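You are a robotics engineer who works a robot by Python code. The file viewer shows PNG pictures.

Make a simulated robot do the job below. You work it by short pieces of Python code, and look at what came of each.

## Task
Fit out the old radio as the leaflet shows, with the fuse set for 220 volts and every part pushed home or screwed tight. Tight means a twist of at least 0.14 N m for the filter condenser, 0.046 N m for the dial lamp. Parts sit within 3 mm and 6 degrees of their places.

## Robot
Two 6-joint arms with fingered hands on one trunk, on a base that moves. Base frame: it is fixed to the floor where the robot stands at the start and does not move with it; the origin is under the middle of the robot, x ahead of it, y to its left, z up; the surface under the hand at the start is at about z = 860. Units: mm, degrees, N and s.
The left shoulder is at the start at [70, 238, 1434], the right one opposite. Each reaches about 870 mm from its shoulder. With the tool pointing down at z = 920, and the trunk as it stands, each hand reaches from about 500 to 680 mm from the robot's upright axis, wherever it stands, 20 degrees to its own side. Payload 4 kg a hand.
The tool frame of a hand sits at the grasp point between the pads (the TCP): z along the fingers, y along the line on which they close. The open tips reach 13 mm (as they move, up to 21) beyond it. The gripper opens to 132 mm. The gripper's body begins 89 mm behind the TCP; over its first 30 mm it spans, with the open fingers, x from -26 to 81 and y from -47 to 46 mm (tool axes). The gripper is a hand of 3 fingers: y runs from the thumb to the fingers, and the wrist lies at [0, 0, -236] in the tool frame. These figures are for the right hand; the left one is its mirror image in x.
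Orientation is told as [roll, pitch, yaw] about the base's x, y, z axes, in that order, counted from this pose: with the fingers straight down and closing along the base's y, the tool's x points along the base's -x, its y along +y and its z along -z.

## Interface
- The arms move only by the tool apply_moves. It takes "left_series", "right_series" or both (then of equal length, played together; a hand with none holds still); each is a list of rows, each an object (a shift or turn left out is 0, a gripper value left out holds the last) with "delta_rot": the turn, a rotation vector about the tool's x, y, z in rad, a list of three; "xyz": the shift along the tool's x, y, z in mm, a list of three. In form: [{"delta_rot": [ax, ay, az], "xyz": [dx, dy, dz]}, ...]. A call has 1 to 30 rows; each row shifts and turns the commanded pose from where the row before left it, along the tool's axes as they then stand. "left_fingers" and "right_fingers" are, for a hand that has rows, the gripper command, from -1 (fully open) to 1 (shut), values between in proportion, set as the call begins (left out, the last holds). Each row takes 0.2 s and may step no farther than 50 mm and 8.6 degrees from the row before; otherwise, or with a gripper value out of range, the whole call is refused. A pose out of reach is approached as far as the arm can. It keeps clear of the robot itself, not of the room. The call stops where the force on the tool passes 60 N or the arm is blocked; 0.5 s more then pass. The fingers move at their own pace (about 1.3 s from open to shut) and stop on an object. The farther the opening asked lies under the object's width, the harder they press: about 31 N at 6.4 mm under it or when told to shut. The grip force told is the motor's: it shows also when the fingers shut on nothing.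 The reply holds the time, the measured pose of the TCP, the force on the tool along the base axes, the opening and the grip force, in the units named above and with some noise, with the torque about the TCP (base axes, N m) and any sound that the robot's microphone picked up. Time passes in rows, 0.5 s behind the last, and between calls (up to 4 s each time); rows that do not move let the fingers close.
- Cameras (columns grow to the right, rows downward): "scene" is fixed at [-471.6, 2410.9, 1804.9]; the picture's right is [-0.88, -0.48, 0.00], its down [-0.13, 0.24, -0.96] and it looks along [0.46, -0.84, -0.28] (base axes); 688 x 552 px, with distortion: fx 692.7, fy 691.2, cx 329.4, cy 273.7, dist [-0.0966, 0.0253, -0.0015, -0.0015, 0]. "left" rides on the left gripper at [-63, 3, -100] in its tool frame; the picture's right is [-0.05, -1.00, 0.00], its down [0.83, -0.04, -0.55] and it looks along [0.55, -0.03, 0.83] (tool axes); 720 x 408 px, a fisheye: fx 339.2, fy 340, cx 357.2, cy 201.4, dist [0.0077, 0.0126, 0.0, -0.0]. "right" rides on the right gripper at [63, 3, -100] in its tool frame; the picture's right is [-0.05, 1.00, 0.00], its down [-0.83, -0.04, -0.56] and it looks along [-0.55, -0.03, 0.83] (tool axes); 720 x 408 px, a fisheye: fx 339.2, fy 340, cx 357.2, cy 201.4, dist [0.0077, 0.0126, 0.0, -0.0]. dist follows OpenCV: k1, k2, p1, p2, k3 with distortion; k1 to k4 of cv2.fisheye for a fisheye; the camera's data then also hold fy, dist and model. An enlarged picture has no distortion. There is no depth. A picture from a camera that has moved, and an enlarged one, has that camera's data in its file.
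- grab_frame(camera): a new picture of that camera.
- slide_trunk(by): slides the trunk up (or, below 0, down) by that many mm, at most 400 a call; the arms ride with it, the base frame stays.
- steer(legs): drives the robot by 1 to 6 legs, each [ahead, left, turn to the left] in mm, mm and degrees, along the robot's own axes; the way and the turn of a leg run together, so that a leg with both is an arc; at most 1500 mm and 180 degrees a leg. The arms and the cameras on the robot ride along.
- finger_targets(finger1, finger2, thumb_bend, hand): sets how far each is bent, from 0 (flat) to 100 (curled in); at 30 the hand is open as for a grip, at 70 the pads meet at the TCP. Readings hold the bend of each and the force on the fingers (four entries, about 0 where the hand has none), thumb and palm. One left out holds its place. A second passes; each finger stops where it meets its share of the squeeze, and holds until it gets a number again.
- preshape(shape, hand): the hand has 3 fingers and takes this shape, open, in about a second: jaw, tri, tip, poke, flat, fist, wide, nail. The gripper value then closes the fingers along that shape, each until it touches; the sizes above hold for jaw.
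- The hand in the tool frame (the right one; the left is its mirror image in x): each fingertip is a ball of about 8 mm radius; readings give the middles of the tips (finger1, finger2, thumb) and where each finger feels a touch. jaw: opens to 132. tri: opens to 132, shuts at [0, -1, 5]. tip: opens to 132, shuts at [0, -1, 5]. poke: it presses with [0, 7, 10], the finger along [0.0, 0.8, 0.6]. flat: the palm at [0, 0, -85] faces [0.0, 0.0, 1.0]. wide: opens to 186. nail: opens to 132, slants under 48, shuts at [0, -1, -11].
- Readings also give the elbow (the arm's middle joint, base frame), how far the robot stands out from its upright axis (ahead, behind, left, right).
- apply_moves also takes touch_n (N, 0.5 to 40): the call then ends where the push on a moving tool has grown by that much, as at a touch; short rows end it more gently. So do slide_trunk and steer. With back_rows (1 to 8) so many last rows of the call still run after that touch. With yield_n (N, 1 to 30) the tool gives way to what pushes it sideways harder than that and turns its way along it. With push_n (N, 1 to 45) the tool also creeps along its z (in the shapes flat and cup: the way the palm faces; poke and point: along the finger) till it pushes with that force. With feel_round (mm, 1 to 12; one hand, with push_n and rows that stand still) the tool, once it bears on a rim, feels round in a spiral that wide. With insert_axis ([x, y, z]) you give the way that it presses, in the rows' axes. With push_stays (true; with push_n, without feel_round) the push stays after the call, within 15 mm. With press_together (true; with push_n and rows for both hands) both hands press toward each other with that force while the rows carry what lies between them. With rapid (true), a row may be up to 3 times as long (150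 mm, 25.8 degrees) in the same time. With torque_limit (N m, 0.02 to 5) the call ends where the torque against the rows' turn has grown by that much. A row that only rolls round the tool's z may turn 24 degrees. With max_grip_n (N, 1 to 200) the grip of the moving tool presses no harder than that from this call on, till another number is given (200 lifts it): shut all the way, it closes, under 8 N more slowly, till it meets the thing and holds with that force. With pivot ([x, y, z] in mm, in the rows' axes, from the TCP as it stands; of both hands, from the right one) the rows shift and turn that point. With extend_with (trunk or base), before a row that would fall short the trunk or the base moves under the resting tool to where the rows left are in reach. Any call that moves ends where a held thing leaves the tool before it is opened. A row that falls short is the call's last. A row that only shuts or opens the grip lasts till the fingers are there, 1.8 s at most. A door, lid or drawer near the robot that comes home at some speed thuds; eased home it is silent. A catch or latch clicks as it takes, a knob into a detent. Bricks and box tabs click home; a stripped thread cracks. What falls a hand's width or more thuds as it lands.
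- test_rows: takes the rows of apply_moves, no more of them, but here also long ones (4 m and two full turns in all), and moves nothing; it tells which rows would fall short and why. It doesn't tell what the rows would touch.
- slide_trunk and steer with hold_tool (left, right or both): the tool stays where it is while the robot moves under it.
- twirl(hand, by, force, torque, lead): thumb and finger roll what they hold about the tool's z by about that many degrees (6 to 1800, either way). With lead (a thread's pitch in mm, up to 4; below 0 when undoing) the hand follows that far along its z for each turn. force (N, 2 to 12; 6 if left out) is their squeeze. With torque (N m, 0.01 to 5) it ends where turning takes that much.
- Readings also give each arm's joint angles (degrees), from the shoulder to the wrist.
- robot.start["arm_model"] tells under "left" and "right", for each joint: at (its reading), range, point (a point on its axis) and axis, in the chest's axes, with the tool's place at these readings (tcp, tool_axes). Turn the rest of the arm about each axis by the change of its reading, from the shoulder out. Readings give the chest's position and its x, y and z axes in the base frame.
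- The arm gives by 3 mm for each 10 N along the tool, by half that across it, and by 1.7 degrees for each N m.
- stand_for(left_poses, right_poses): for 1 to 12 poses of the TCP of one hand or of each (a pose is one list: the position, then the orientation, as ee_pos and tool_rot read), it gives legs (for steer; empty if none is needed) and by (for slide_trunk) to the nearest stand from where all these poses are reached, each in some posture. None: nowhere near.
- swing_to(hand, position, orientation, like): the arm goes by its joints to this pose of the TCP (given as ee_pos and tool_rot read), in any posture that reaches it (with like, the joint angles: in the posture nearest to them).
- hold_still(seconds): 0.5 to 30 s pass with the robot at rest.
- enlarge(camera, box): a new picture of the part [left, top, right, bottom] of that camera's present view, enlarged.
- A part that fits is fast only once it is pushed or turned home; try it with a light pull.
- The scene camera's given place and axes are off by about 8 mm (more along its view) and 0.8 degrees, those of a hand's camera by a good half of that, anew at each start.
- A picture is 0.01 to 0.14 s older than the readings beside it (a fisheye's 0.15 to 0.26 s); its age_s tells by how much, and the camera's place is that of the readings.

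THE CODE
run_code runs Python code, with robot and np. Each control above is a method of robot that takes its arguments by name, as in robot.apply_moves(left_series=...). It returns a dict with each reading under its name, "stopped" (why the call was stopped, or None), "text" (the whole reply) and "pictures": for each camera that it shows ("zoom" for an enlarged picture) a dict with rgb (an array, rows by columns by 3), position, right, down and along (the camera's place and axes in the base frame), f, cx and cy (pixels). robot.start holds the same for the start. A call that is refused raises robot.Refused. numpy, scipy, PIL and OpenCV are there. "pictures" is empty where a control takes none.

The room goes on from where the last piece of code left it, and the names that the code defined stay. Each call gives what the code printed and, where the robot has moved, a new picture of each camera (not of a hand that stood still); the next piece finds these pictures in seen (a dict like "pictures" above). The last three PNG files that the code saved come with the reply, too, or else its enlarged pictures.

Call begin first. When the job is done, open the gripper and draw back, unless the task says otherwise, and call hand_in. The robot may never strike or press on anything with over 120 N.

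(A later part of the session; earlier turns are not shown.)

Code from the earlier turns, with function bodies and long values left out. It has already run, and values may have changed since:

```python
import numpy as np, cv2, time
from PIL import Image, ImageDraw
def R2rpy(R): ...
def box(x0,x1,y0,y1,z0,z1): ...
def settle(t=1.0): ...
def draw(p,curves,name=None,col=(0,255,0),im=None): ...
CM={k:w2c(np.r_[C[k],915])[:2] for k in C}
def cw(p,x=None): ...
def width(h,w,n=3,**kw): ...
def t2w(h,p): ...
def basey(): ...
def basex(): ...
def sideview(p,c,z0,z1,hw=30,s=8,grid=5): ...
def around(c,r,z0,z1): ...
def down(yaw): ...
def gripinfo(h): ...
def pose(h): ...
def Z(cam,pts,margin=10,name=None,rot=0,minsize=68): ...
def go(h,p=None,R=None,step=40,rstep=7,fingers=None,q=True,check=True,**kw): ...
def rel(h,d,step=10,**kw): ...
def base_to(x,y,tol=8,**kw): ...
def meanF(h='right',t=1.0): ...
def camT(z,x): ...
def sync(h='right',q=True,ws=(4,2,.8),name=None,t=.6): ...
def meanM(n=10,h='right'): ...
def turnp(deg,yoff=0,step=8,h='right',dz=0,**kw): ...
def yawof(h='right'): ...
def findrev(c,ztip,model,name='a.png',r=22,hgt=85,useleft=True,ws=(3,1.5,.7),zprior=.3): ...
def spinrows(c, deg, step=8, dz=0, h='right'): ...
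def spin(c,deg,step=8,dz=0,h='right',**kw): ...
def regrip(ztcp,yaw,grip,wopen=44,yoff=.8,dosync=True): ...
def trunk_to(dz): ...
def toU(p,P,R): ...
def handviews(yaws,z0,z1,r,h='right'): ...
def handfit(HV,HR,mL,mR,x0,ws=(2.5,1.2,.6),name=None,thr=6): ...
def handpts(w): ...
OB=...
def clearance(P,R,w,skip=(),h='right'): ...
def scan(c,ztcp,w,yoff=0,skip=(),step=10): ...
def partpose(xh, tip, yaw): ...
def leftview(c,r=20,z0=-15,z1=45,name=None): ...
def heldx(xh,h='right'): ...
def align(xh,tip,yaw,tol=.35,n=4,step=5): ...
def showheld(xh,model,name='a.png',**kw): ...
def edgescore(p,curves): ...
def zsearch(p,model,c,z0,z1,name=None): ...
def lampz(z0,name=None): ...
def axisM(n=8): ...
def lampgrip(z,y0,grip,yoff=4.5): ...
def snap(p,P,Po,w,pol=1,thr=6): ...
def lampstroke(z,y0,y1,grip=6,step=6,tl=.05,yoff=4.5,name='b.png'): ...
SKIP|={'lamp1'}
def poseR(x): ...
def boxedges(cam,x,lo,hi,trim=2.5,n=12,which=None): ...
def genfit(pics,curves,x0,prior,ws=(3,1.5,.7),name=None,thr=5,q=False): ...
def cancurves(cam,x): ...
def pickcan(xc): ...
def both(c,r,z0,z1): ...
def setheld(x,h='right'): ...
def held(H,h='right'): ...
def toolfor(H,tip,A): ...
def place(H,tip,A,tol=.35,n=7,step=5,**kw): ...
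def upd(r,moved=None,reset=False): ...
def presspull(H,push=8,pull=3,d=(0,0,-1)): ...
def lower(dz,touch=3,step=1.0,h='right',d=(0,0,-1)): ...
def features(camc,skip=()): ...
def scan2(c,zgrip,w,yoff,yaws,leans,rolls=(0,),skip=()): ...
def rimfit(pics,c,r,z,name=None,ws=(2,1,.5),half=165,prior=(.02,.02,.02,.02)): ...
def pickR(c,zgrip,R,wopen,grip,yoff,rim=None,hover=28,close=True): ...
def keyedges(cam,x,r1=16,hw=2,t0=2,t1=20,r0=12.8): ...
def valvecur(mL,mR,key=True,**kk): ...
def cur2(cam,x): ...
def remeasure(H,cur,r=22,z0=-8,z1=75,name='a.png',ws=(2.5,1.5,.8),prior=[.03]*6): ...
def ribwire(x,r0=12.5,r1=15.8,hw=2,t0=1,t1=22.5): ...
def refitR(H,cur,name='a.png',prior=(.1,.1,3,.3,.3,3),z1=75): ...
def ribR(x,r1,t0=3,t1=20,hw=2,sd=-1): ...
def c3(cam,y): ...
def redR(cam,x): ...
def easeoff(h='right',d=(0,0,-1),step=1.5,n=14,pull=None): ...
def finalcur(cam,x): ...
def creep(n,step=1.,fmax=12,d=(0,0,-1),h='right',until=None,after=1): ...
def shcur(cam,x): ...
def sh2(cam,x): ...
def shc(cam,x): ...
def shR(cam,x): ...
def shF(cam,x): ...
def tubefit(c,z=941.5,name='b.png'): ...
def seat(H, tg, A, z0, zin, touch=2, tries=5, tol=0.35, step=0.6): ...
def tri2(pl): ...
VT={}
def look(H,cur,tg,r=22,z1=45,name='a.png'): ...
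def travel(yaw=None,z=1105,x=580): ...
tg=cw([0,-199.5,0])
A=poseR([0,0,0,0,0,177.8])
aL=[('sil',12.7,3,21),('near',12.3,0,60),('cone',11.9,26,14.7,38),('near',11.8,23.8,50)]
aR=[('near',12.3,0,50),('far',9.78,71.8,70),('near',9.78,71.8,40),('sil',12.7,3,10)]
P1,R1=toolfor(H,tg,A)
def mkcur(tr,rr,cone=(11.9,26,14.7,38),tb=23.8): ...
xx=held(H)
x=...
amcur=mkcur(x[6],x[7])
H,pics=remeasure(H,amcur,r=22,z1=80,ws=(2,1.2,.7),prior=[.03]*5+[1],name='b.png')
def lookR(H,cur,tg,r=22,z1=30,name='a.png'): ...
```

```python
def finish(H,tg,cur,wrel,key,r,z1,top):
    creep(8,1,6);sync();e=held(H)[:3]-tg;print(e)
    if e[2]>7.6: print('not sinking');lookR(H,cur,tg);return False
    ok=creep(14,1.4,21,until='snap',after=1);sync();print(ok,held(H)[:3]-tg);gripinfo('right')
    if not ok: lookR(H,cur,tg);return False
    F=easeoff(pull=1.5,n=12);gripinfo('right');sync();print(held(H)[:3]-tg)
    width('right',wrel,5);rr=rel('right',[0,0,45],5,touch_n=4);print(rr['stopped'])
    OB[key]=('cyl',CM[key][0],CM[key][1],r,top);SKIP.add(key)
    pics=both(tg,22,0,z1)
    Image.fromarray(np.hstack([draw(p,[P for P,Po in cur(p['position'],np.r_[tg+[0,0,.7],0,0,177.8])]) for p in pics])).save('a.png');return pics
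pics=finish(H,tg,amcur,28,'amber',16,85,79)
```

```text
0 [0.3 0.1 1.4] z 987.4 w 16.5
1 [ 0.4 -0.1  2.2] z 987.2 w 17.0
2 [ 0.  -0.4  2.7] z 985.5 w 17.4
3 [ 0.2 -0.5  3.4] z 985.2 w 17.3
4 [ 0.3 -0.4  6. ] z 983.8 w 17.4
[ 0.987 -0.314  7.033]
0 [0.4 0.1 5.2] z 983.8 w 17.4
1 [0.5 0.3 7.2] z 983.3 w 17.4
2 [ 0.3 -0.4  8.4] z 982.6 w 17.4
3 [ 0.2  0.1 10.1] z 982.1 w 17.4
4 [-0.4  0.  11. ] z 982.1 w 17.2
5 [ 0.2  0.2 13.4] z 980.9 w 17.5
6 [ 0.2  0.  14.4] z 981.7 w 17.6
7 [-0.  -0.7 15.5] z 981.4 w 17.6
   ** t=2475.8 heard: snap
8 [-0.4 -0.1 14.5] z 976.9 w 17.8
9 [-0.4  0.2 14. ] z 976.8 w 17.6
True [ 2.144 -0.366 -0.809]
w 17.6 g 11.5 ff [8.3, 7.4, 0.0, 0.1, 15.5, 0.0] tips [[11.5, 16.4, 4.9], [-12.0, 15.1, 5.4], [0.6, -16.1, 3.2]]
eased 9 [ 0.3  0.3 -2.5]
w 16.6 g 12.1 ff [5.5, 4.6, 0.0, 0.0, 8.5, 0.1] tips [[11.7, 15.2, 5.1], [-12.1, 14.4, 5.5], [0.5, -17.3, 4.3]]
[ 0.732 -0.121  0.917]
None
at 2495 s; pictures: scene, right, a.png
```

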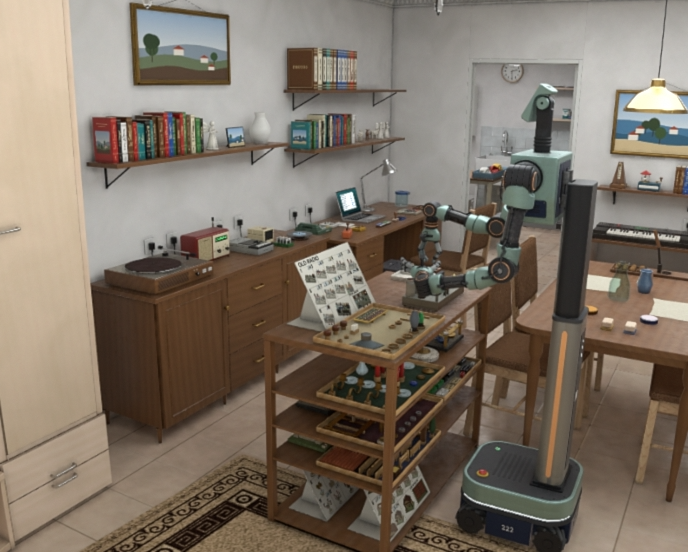

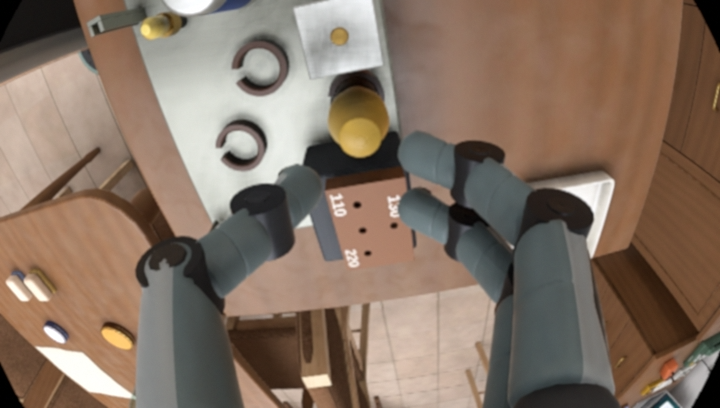

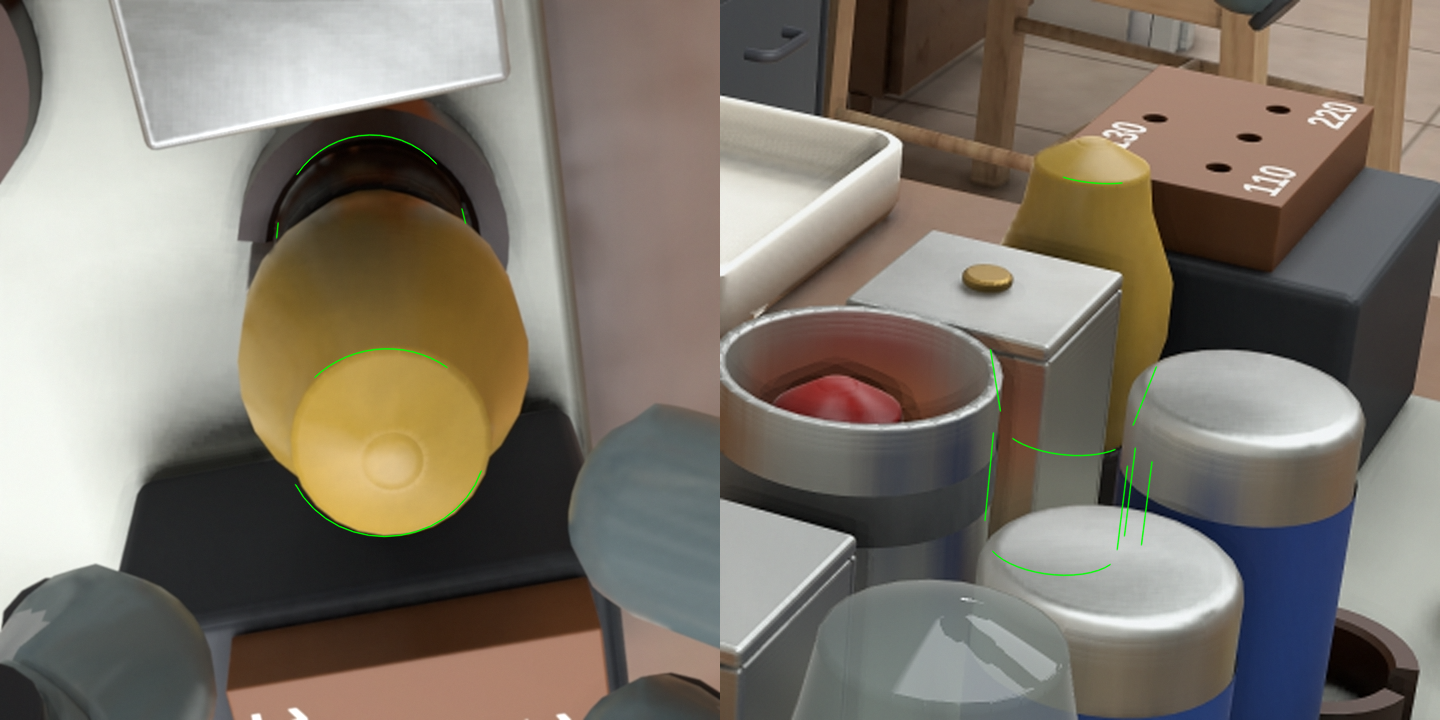

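```python
P,R=pose('right');go('right',[P[0],P[1],1100],R);travel(-90)
base_to(-59,255)
c=VT['green'][0][:2]
go('right',[c[0]+30,c[1],1030],down(-90))
pickR(c,921,down(-90),26,12,2.8,rim=(7.87,926))
r=rel('right',[0,0,15],2.5);gripinfo('right');print(meanF())
r=rel('right',[0,0,100],10);gripinfo('right')
P,R=pose('right')
go('right',[basex()+555,basey()-310,P[2]+5],down(-90));travel(-160);travel(-232);settle(.7);gripinfo('right')
P,R=pose('right')
pl=Z('left',t2w('right',box(-22,22,-22,22,-12,70)),0);pr=Z('right',t2w('right',box(-20,20,-20,20,-10,65)),0)
grcur=mkcur(61.5,7.9,cone=(10,26,12,35))
x=genfit([pl],valvecur([('sil',12.7,3,21),('near',12.3,0,60)],[],t0=3,t1=20),np.r_[P+R@[0,2.8,60],0,0,110],[.3,.3,.05,.3,.3,.01],ws=(4,2.5,1.5,.8),name='b.png')
keyrel=x[5]-yawof();print('key-yaw',keyrel,setheld(x)[0])
Image.fromarray(np.hstack([pr['rgb'],cv2.resize(sideview(pl,x[:2],x[2]-5,x[2]+75,22,9,5),(396,720))])).save('a.png');print(x[2])
```

```text
base [-56.6, 262.2, -0.2]
fit [432.957 -49.28  926.008   7.885] inl 8/13
shift [ 0.368 -0.313]
fit [432.446 -49.123 926.02    7.898] inl 10/13
shift [-0.51   0.157]
w 10.2 g 7.9 ff [6.2, 4.2, 0.1, 0.0, 8.2, 0.0] tips [[12.4, 15.0, 6.3], [-11.9, 13.6, 5.4], [-0.2, -13.2, 4.8]]
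[0.61 0.27 1.4 ]
w 9.0 g 10.3 ff [5.4, 3.7, 0.0, 0.1, 7.6, 0.0] tips [[11.9, 13.9, 6.3], [-12.1, 12.6, 4.0], [-0.4, -11.9, 4.1]]
[-0.04 -0.01 -0.34]
w 9.2 g 12.2 ff [6.6, 4.7, 0.1, 0.0, 9.3, 0.1] tips [[11.9, 11.9, 5.0], [-12.1, 12.6, 4.0], [-0.4, -11.9, 4.1]]
w 9.3 g 11.2 ff [6.8, 4.6, 0.0, 0.0, 9.0, 0.1] tips [[11.9, 11.9, 5.0], [-12.1, 12.6, 4.0], [-0.4, -11.9, 4.1]]
fit [ 523.728  -49.53  1042.667    0.666    0.157  122.689] inl 21/36
key-yaw 354.80166968381906 [ 0.959  0.619 62.095]
1042.6666371540023
at 2527 s; pictures: scene, right, left, b.png, a.png
```

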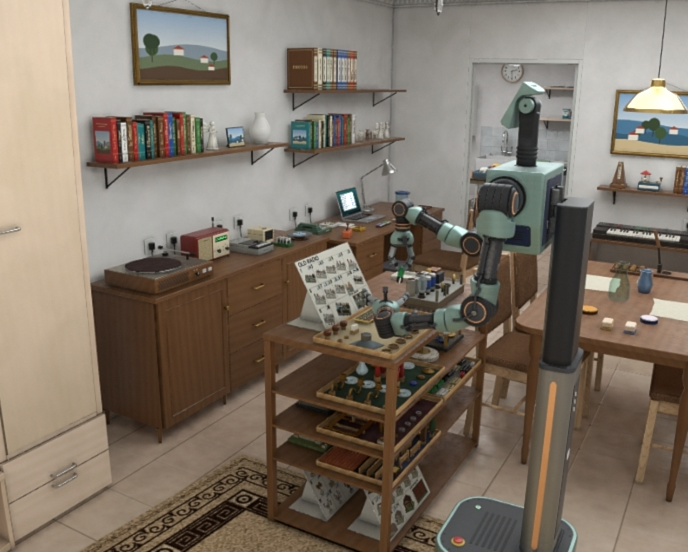

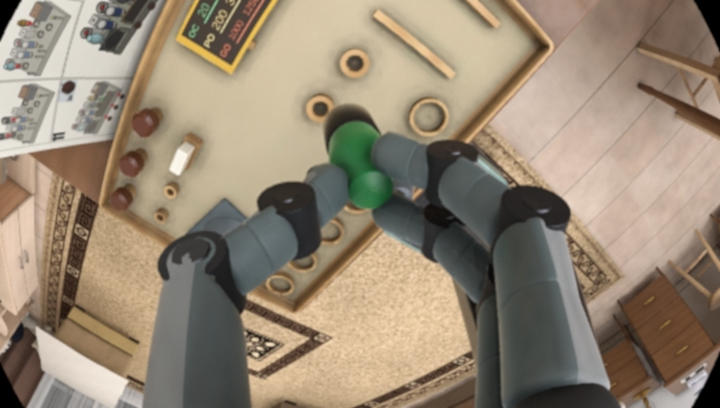

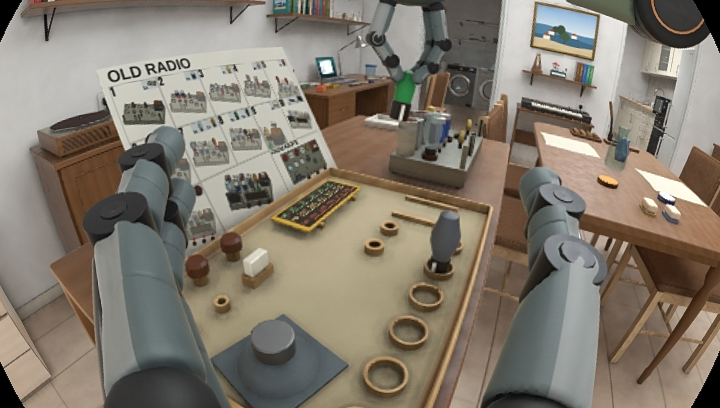

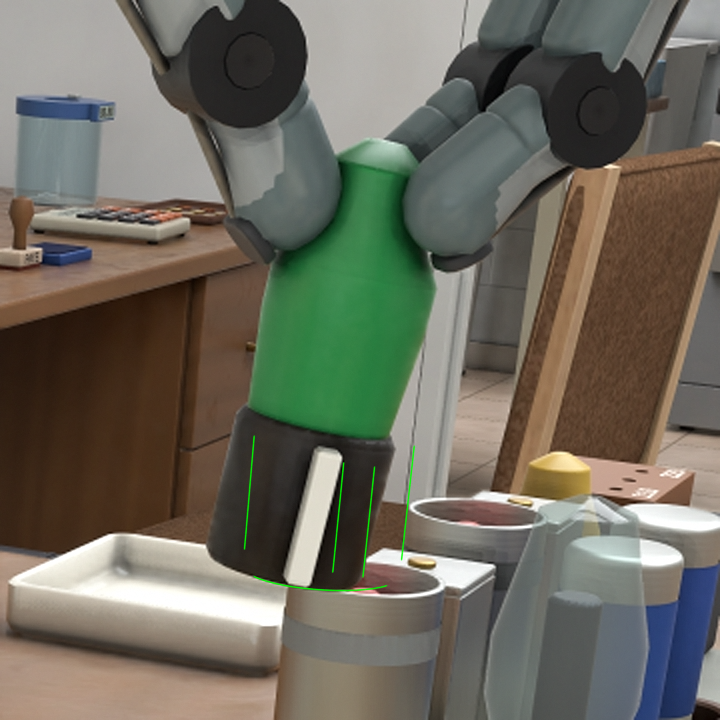

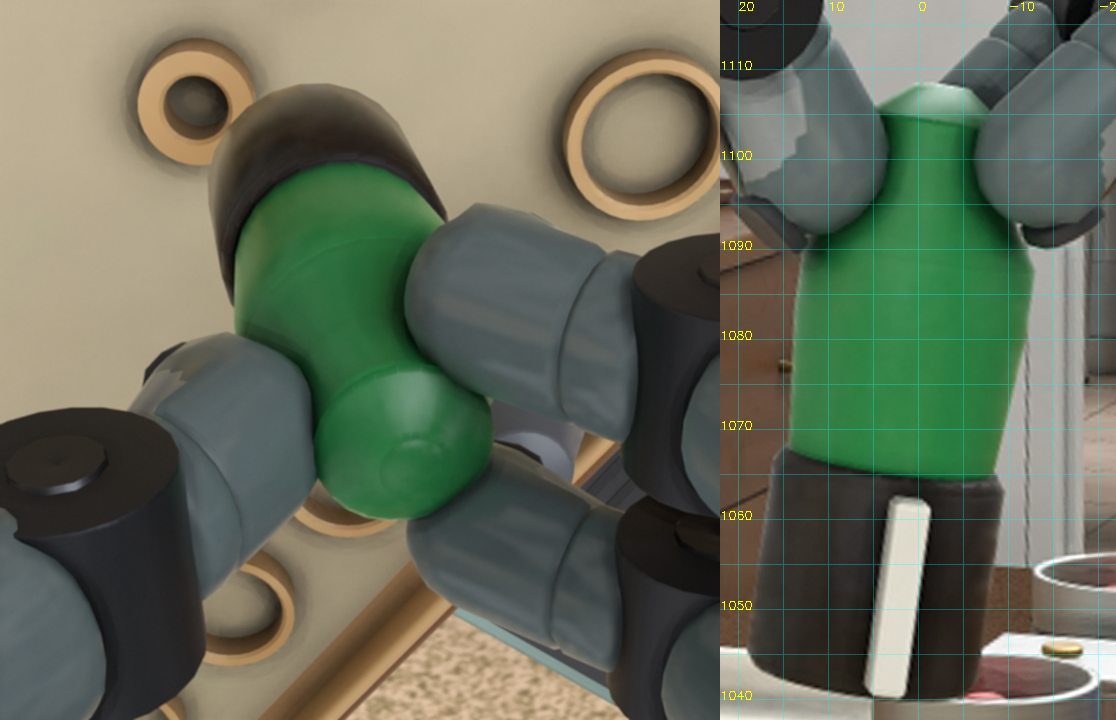

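```python
d=np.r_[x[:2]-pl['position'][:2],0];d/=np.linalg.norm(d);L=np.array([-d[1],d[0],0])
x0=np.r_[x[:3]+6*L+[0,0,-.5],-7*L[:2],122]
xg=genfit([pr,pl],lambda cam,x:mkcur(x[6],x[7],cone=(11.6,26,x[8],40))(cam,x[:6]),np.r_[x0,63,7.9,12.7],[.05]*5+[.01,.05,.5,.3],ws=(3,2,1.2,.7),name='a.png',thr=3)
H=setheld(xg[:6]);keyrel=xg[5]-yawof();print(H[0],keyrel)
grcur=mkcur(xg[6],xg[7],cone=(11.6,26,xg[8],40))
tg=cw([-85.8,-217.5,0]);A=poseR([0,0,0,0,0,177.8]);P1,R1=toolfor(H,tg,A);print(P1,R2rpy(R1),[clearance(P1,R1,w) for w in (10,18,26)])
```

```text
fit [ 529.486  -47.119 1043.187   -7.124   -3.408  115.118   62.122    7.465   13.098] inl 172/189
[ 2.592 -5.404 61.552] 347.23052342072236
[ 488.822 -526.341  965.857] [   7.945   -1.605 -169.533] [(20.8, 'trafo'), (20.1, 'trafo'), (18.8, 'lamp2')]
at 2527 s; pictures: a.png
```

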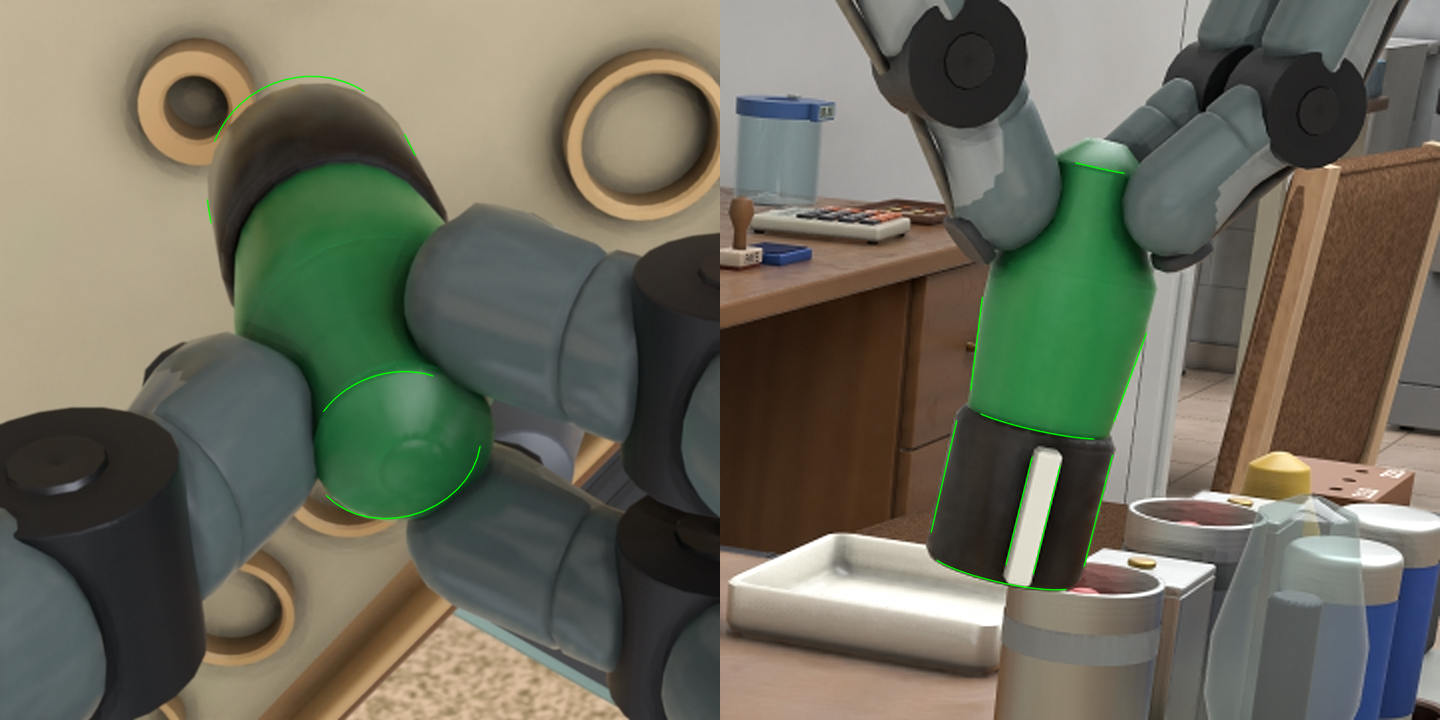

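```python
travel(-169.5);base_to(-55,-230);sync()
P1,R1=toolfor(H,tg+[0,0,95],A);go('right',P1,R1)
xx=held(H);pics=both(xx[:3],22,-8,72);xx=held(H)
xg=genfit(pics,lambda cam,x:mkcur(x[6],x[7],cone=(11.6,26,x[8],40))(cam,x[:6]),np.r_[xx,63,7.9,13],[.03]*5+[1,.05,.5,.3],ws=(4,2.5,1.2,.7),name='a.png',thr=3);print(xg[:6]-xx)
H=setheld(xg[:6]);grcur=mkcur(xg[6],xg[7],cone=(11.6,26,xg[8],40));gripinfo('right')
```

```text
base [-48.6, -237.6, 0.3]
fit [ 490.366 -529.735  997.742    2.749    0.234  177.813   65.892    7.321   14.334] inl 107/175
[-1.172 -0.209 -0.815  2.656  0.25   0.028]
w 9.3 g 11.6 ff [7.6, 4.3, 0.1, 0.1, 9.2, 0.1] tips [[11.9, 11.9, 5.0], [-12.1, 12.6, 4.0], [-0.4, -11.9, 4.1]]
at 2537 s; pictures: scene, right, left, a.png
```

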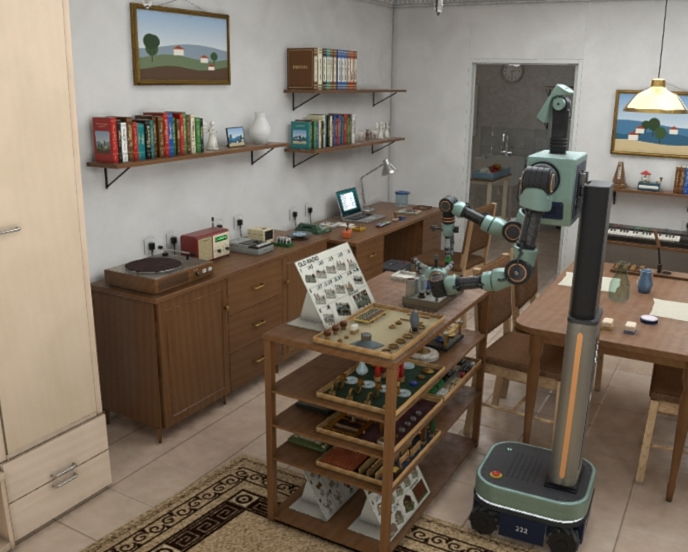

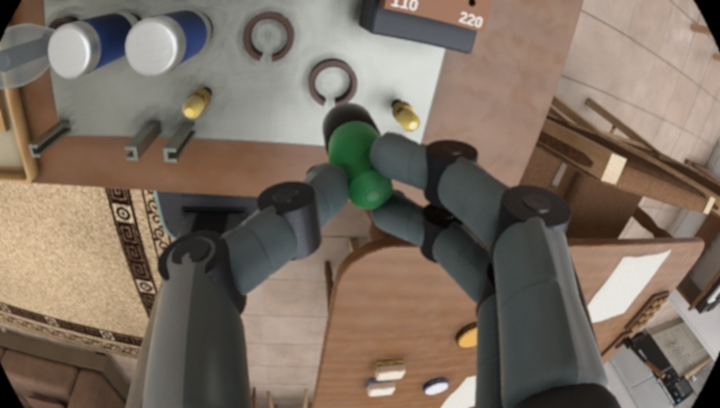

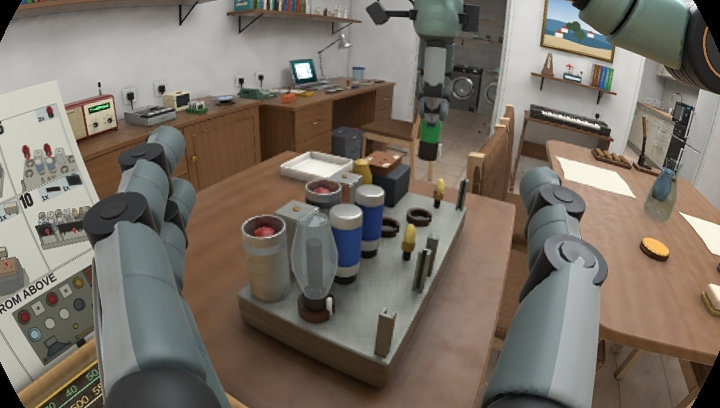

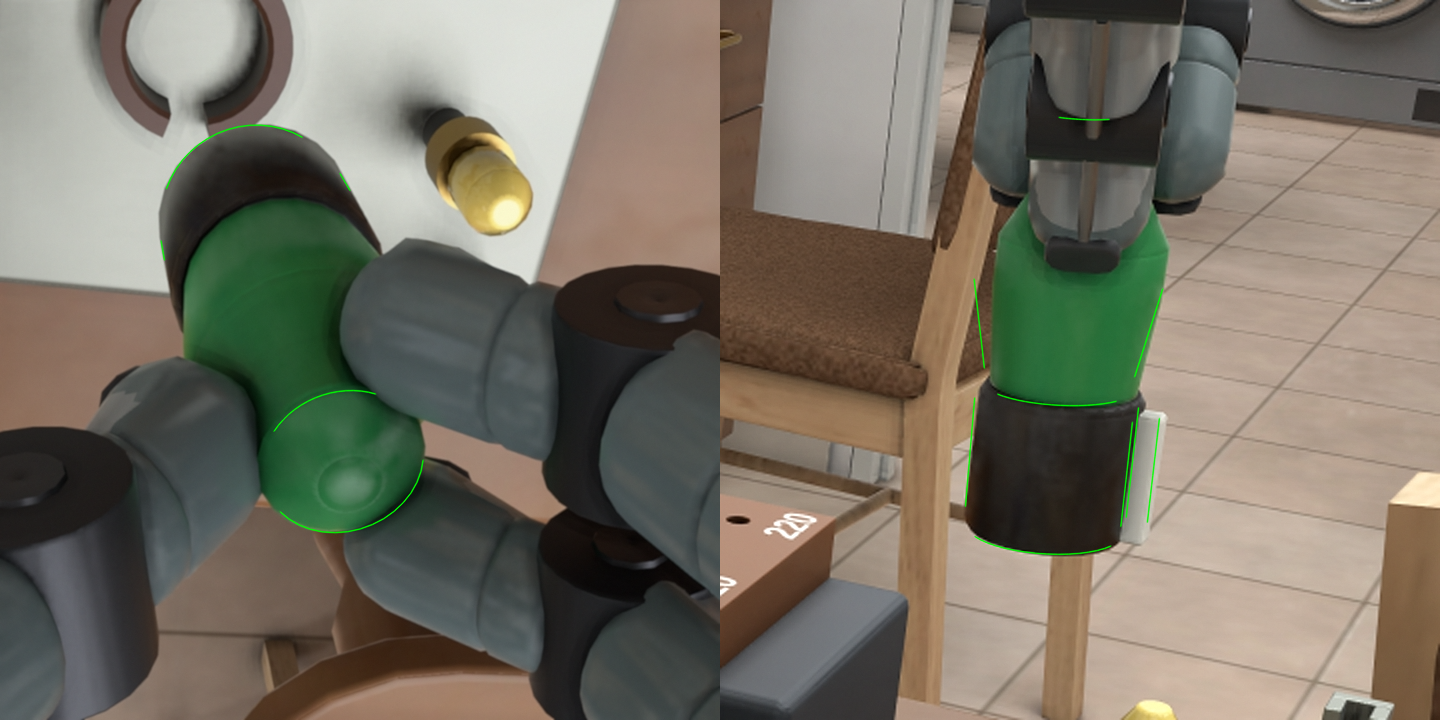

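```python
def mkg(tr,rr,rc): return valvecur([('sil',12.7,3,21),('near',12.3,0,60),('cone',11.6,26,rc,40),('near',11.6,23.8,50)],[('near',12.3,0,50),('far',rr,tr,70),('near',rr,tr,40),('sil',12.7,3,16)],t0=3,t1=20)
xg=genfit(pics,lambda cam,x:mkg(x[6],x[7],x[8])(cam,x[:6]),np.r_[xg[:3]-[.5,0,0],0,0,177.8,63,7.8,12.7],[.03]*5+[1,.3,.5,.5],ws=(2,1.2,.7),name='a.png',thr=3)
H=setheld(xg[:6]);grcur=mkg(*xg[6:9]);print(held(H)[:3]-tg)
place(H,tg+[0,0,35],A,tol=1,n=1,step=5,touch_n=3)
H,pics=remeasure(H,grcur,r=22,z1=70,ws=(2,1.2,.7),prior=[.03]*5+[1],name='b.png');print(held(H)[:3]-tg,held(H)[3:])
```

```text
fit [ 490.598 -529.693  997.574    0.379   -0.728  177.851   62.003    7.722   12.925] inl 142/176
[ 0.355 -0.405 93.474]
placed [-0.478  0.362  0.441] [ -0.155  -0.073 177.851] 0
fit [ 489.623 -529.098  939.72     0.07     0.133  177.898] inl 139/168
change [-0.13 -0.03  0.06  0.25  0.19  0.05]
[-0.62  0.19 35.62] [  0.07    0.133 177.898]
at 2541 s; pictures: scene, right, a.png, b.png
```

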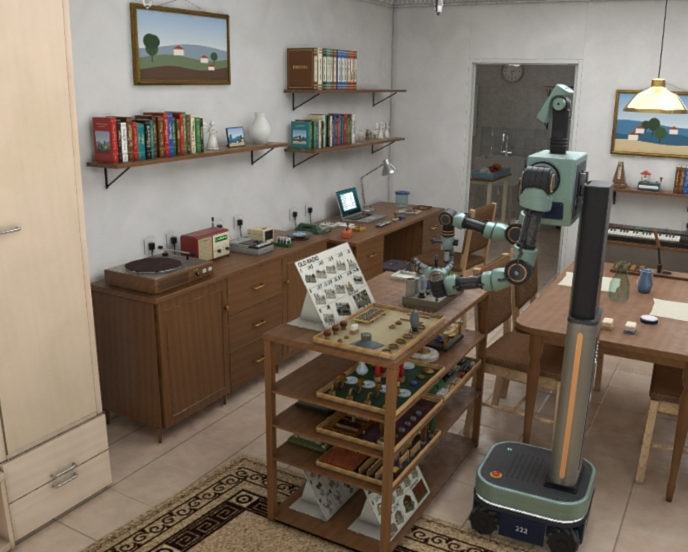

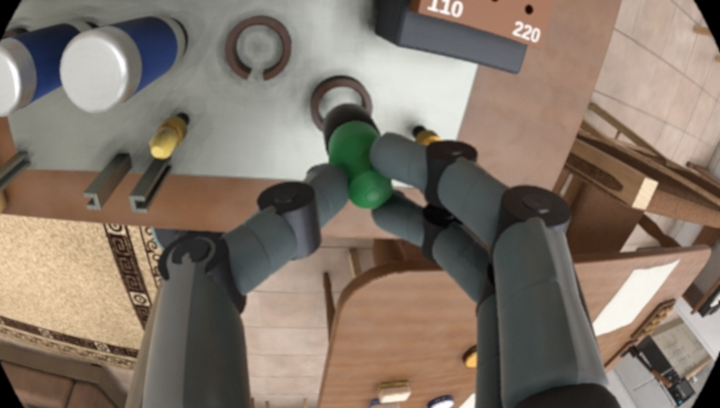

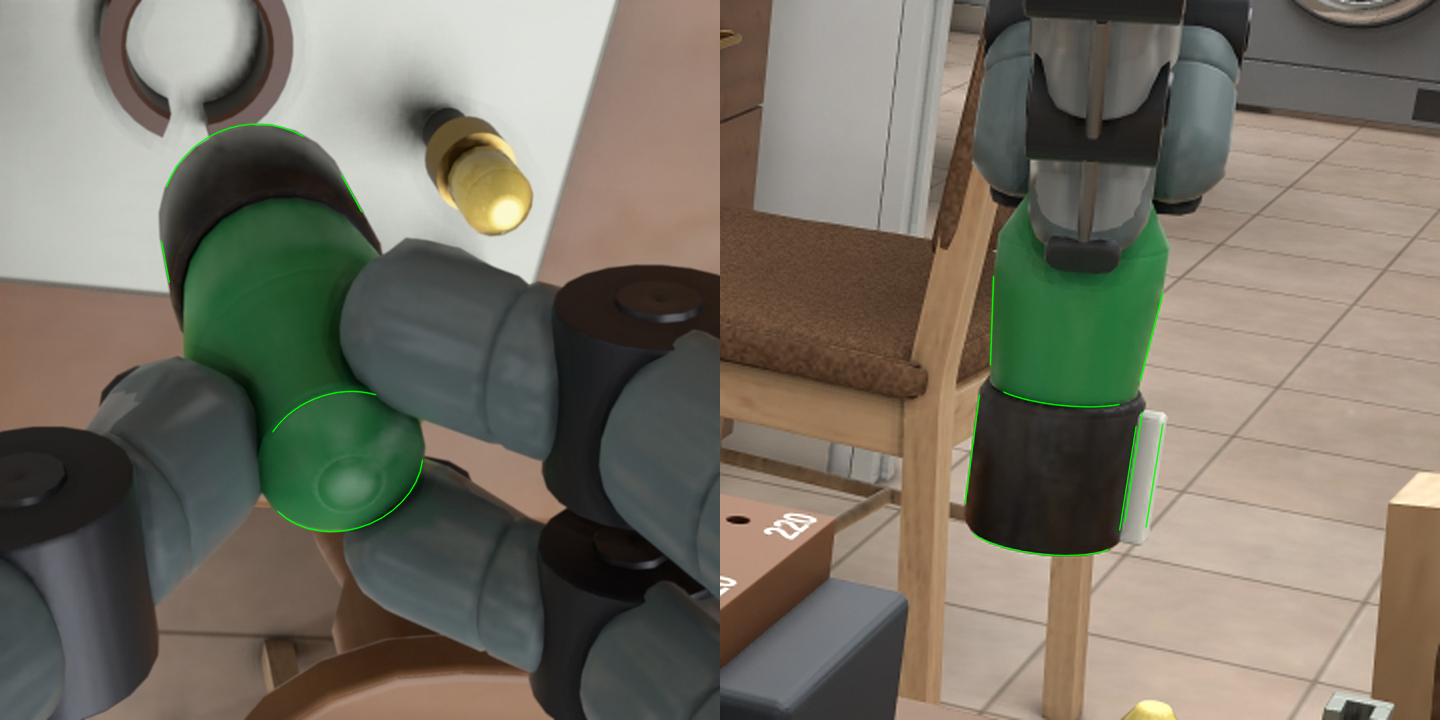

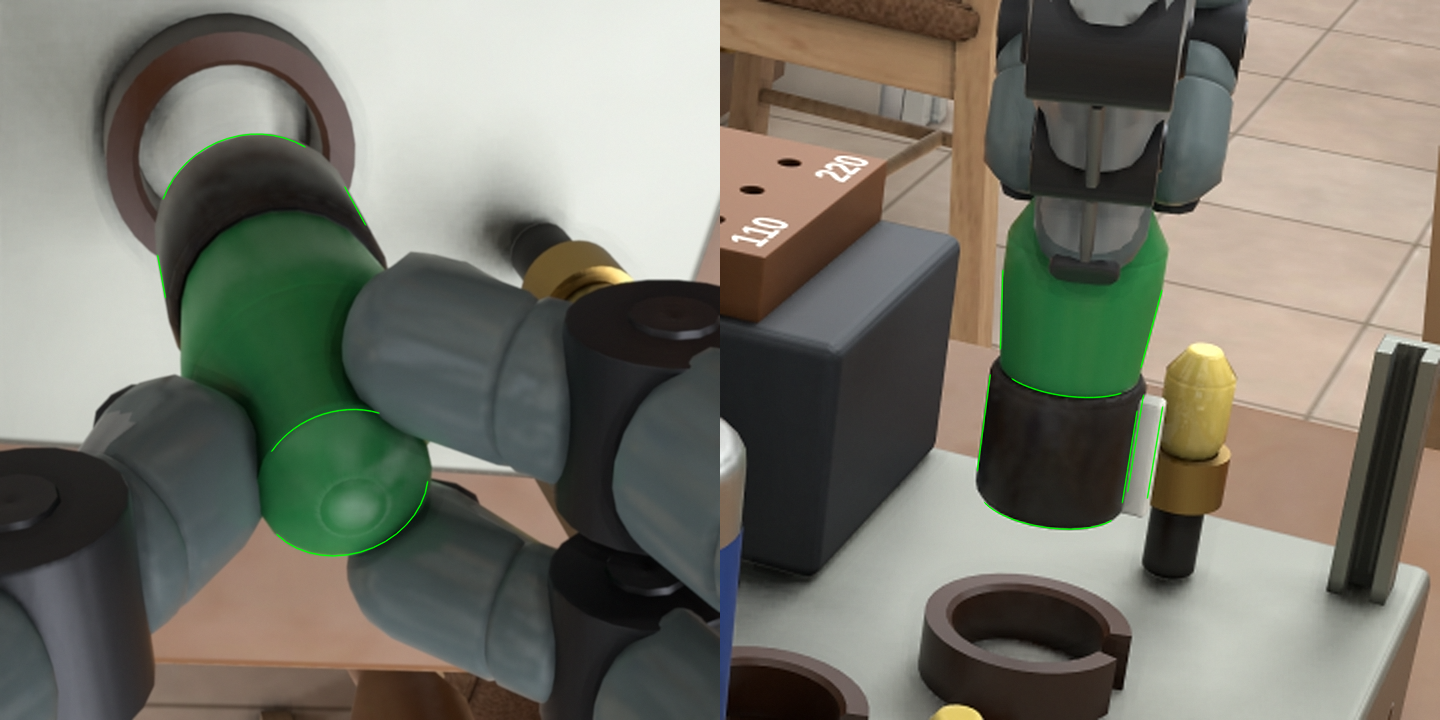

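```python
place(H,tg+[0,0,13],A,tol=.3,n=4,step=3,touch_n=2)
r=lower(6,2.5,.6);sync();print(held(H)[:3]-tg,meanF());gripinfo('right')
pics=look(H,grcur,tg,z1=30)
```

```text
placed [-0.133 -0.354 -0.029] [  0.096   0.148 177.908] 3
moved [-0.3 -1.6 -2.7] F [-1.6, 0.4, -1.2] stop stopped in row 10 (right hand): the force on the tool change
[ 0.254 -0.686  9.171] [-0.43  0.49 -1.09]
w 9.3 g 12.4 ff [6.6, 4.2, 0.0, 0.0, 8.9, 0.0] tips [[11.9, 11.9, 5.0], [-12.1, 11.4, 4.0], [-0.4, -11.9, 4.1]]
at 2552 s; pictures: scene, right, a.png
```

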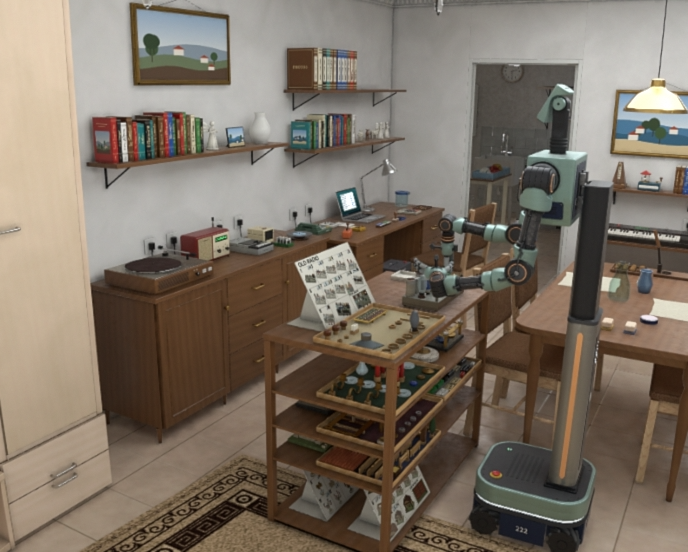

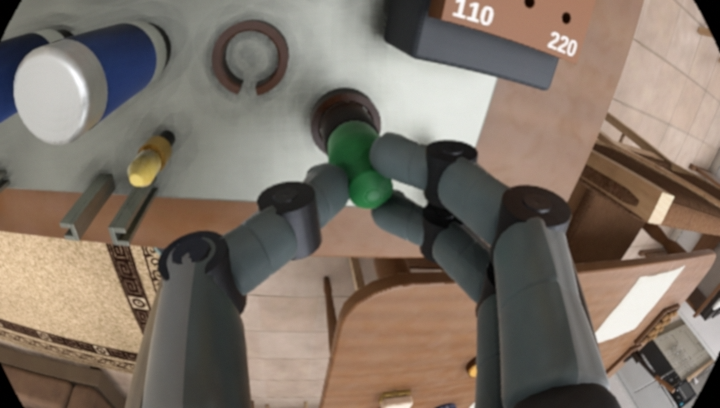

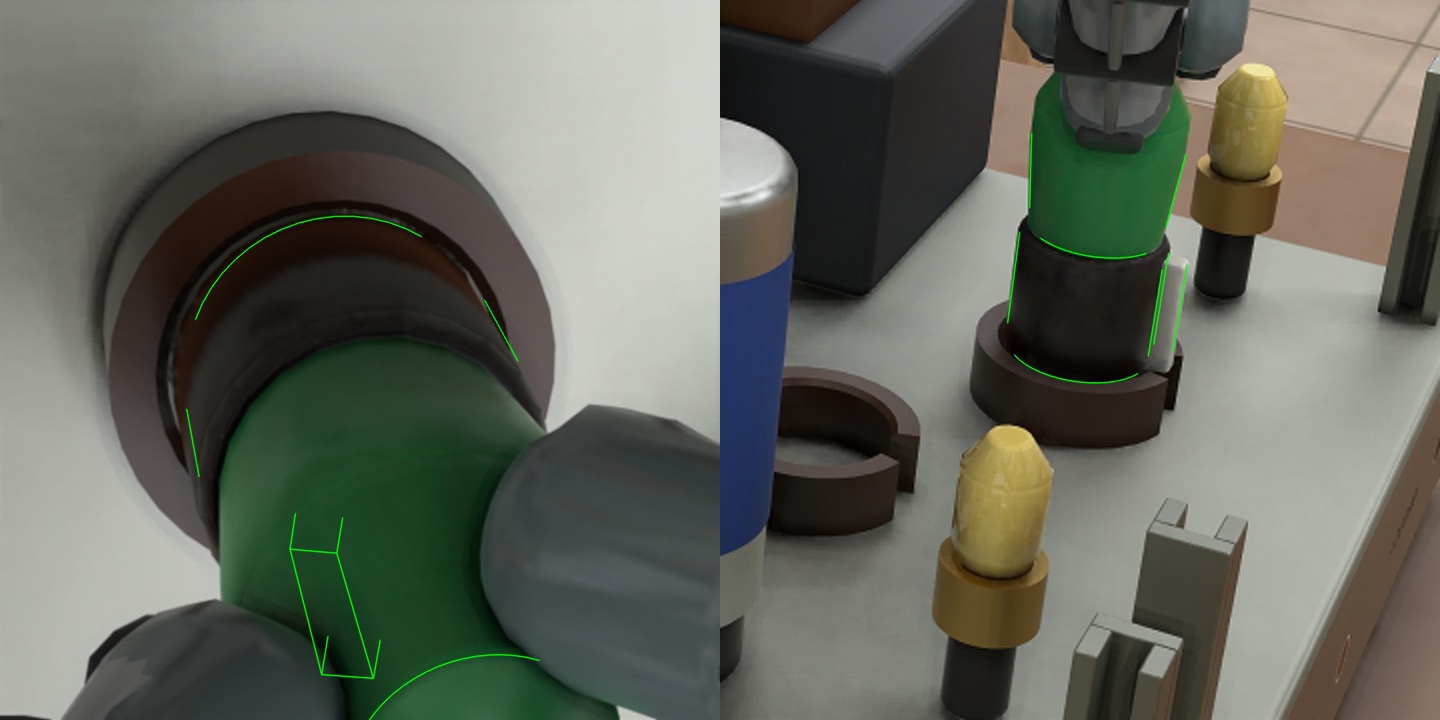

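```python
pics=finish(H,tg,grcur,26,'green',13,75,67)
```

```text
0 [ 0.2 -0.1  2.5] z 977.0 w 9.2
1 [ 0.3 -0.6  3.9] z 975.4 w 9.2
2 [ 0.2 -0.3  4.3] z 975.1 w 9.6
3 [ 0.6 -0.6  4.6] z 975.0 w 9.7
4 [ 0.3 -0.8  4.6] z 973.5 w 9.9
5 [ 0.6 -1.   5.8] z 973.2 w 9.9
6 [ 0.3 -0.6  6.8] z 973.1 w 10.0
[ 0.559 -0.182  5.721]
0 [ 0.3 -1.3  8.7] z 971.8 w 10.4
1 [ 0.3 -1.1  9.6] z 971.6 w 10.5
2 [ 0.2 -0.1 10.7] z 971.9 w 9.6
3 [-0.  -0.8 13. ] z 971.1 w 9.6
4 [ 0.1 -1.2 15.3] z 969.5 w 9.7
   ** t=2568.2 heard: snap
5 [ 0.6 -0.7 11.9] z 968.1 w 9.7
6 [-1.4 -1.  13.7] z 967.8 w 10.0
True [ 1.165 -0.063 -0.276]
w 10.0 g 11.9 ff [9.8, 10.0, 0.1, 0.1, 12.1, 0.1] tips [[11.9, 11.9, 5.0], [-11.7, 12.0, 4.0], [-0.1, -11.8, 4.1]]
eased 7 [ 0.5  1.7 -1.5]
w 7.9 g 12.1 ff [6.5, 5.1, 0.0, 0.0, 9.6, 0.1] tips [[11.9, 11.9, 5.0], [-12.2, 10.8, 3.6], [-0.1, -11.8, 4.1]]
[-0.724  0.165  1.058]
None
at 2586 s; pictures: scene, right, a.png
```

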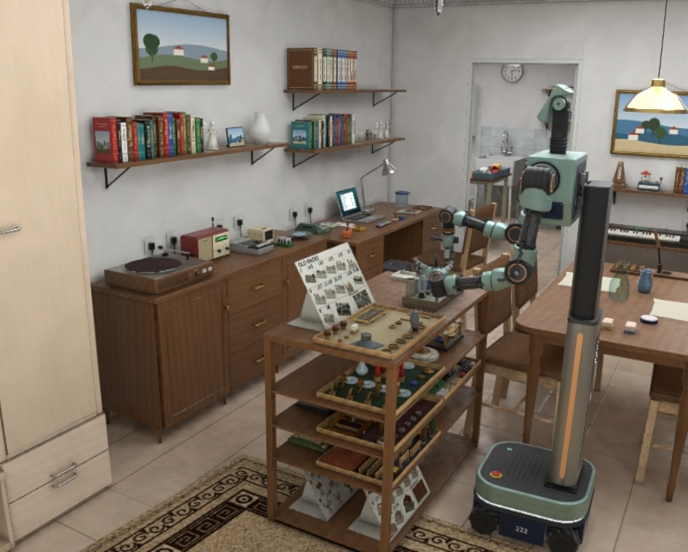

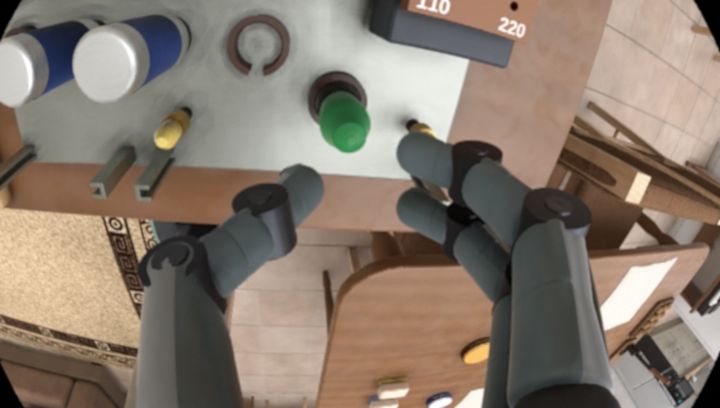

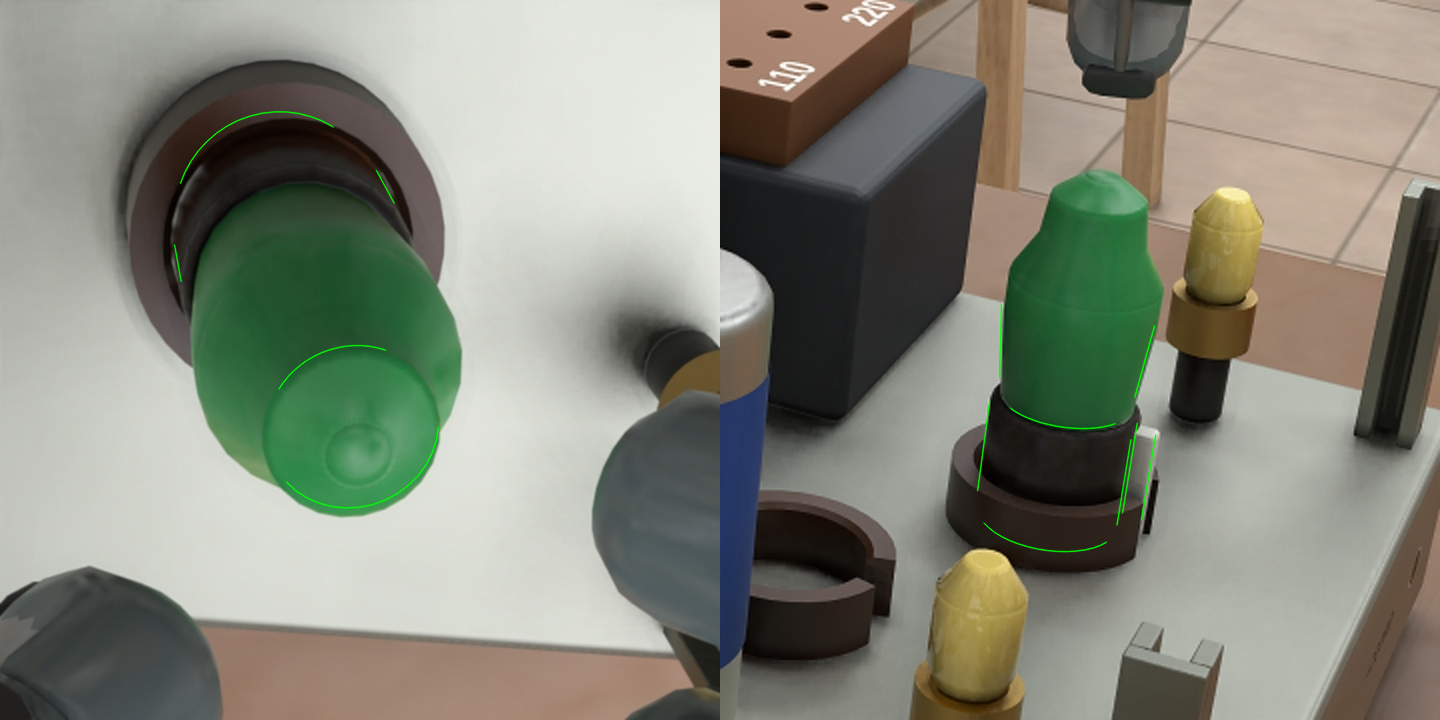

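```python
ya=list(range(-180,81,10))
scan2((-55.9,-167.6),76,24,1.5,ya,(0,));scan2((-55.9,-167.6),76,36,1.5,ya,(0,))
P,R=pose('right');go('right',[P[0]+20,P[1],1060],R);travel(-170)
base_to(-59,320);settle(.5)
pl=Z('left',around(VT['grey'][0],28,866,960),0);Image.fromarray(sideview(pl,VT['grey'][0],860,965,28,7,5)).save('a.png')
```

```text
roll 0 lean 0 w 24 -180:4.5co2 -170:5.9co2 -160:6.3amr -150:4.5amr -140:4.8amr -130:6.4amr -120:6.3co2 -110:5.8amr -100:4.5amr -90:4.9amr -80:7.3co2 -70:6.3co2 -60:6.4co2 -50:1.2co2 -40:-1.7co2 -30:-2.4co2 -20:-2.2co2 -10:-1.2co2 0:-1.0co2 10:-2.1co2 20:-2.4co2 30:-2.0co2 40:0.6co2 50:5.5co2 60:11.6co2 70:10.4co2 80:9.0co2
roll 0 lean 0 w 36 -180:-0.4co2 -170:1.5co2 -160:5.0co2 -150:2.7amr -140:2.5amr -130:3.4amr -120:2.9co2 -110:2.9co2 -100:2.3amr -90:3.3amr -80:3.7co2 -70:2.8co2 -60:3.1co2 -50:1.7co2 -40:-1.7co2 -30:-4.7co2 -20:-5.1co2 -10:-3.4co2 0:-2.9co2 10:-5.0co2 20:-5.0co2 30:-2.4co2 40:0.9co2 50:6.8co2 60:8.5amr 70:6.2co2 80:3.8co2
base [-63.6, 313.5, 0.5]
at 2593 s; pictures: scene, right, left, a.png
```

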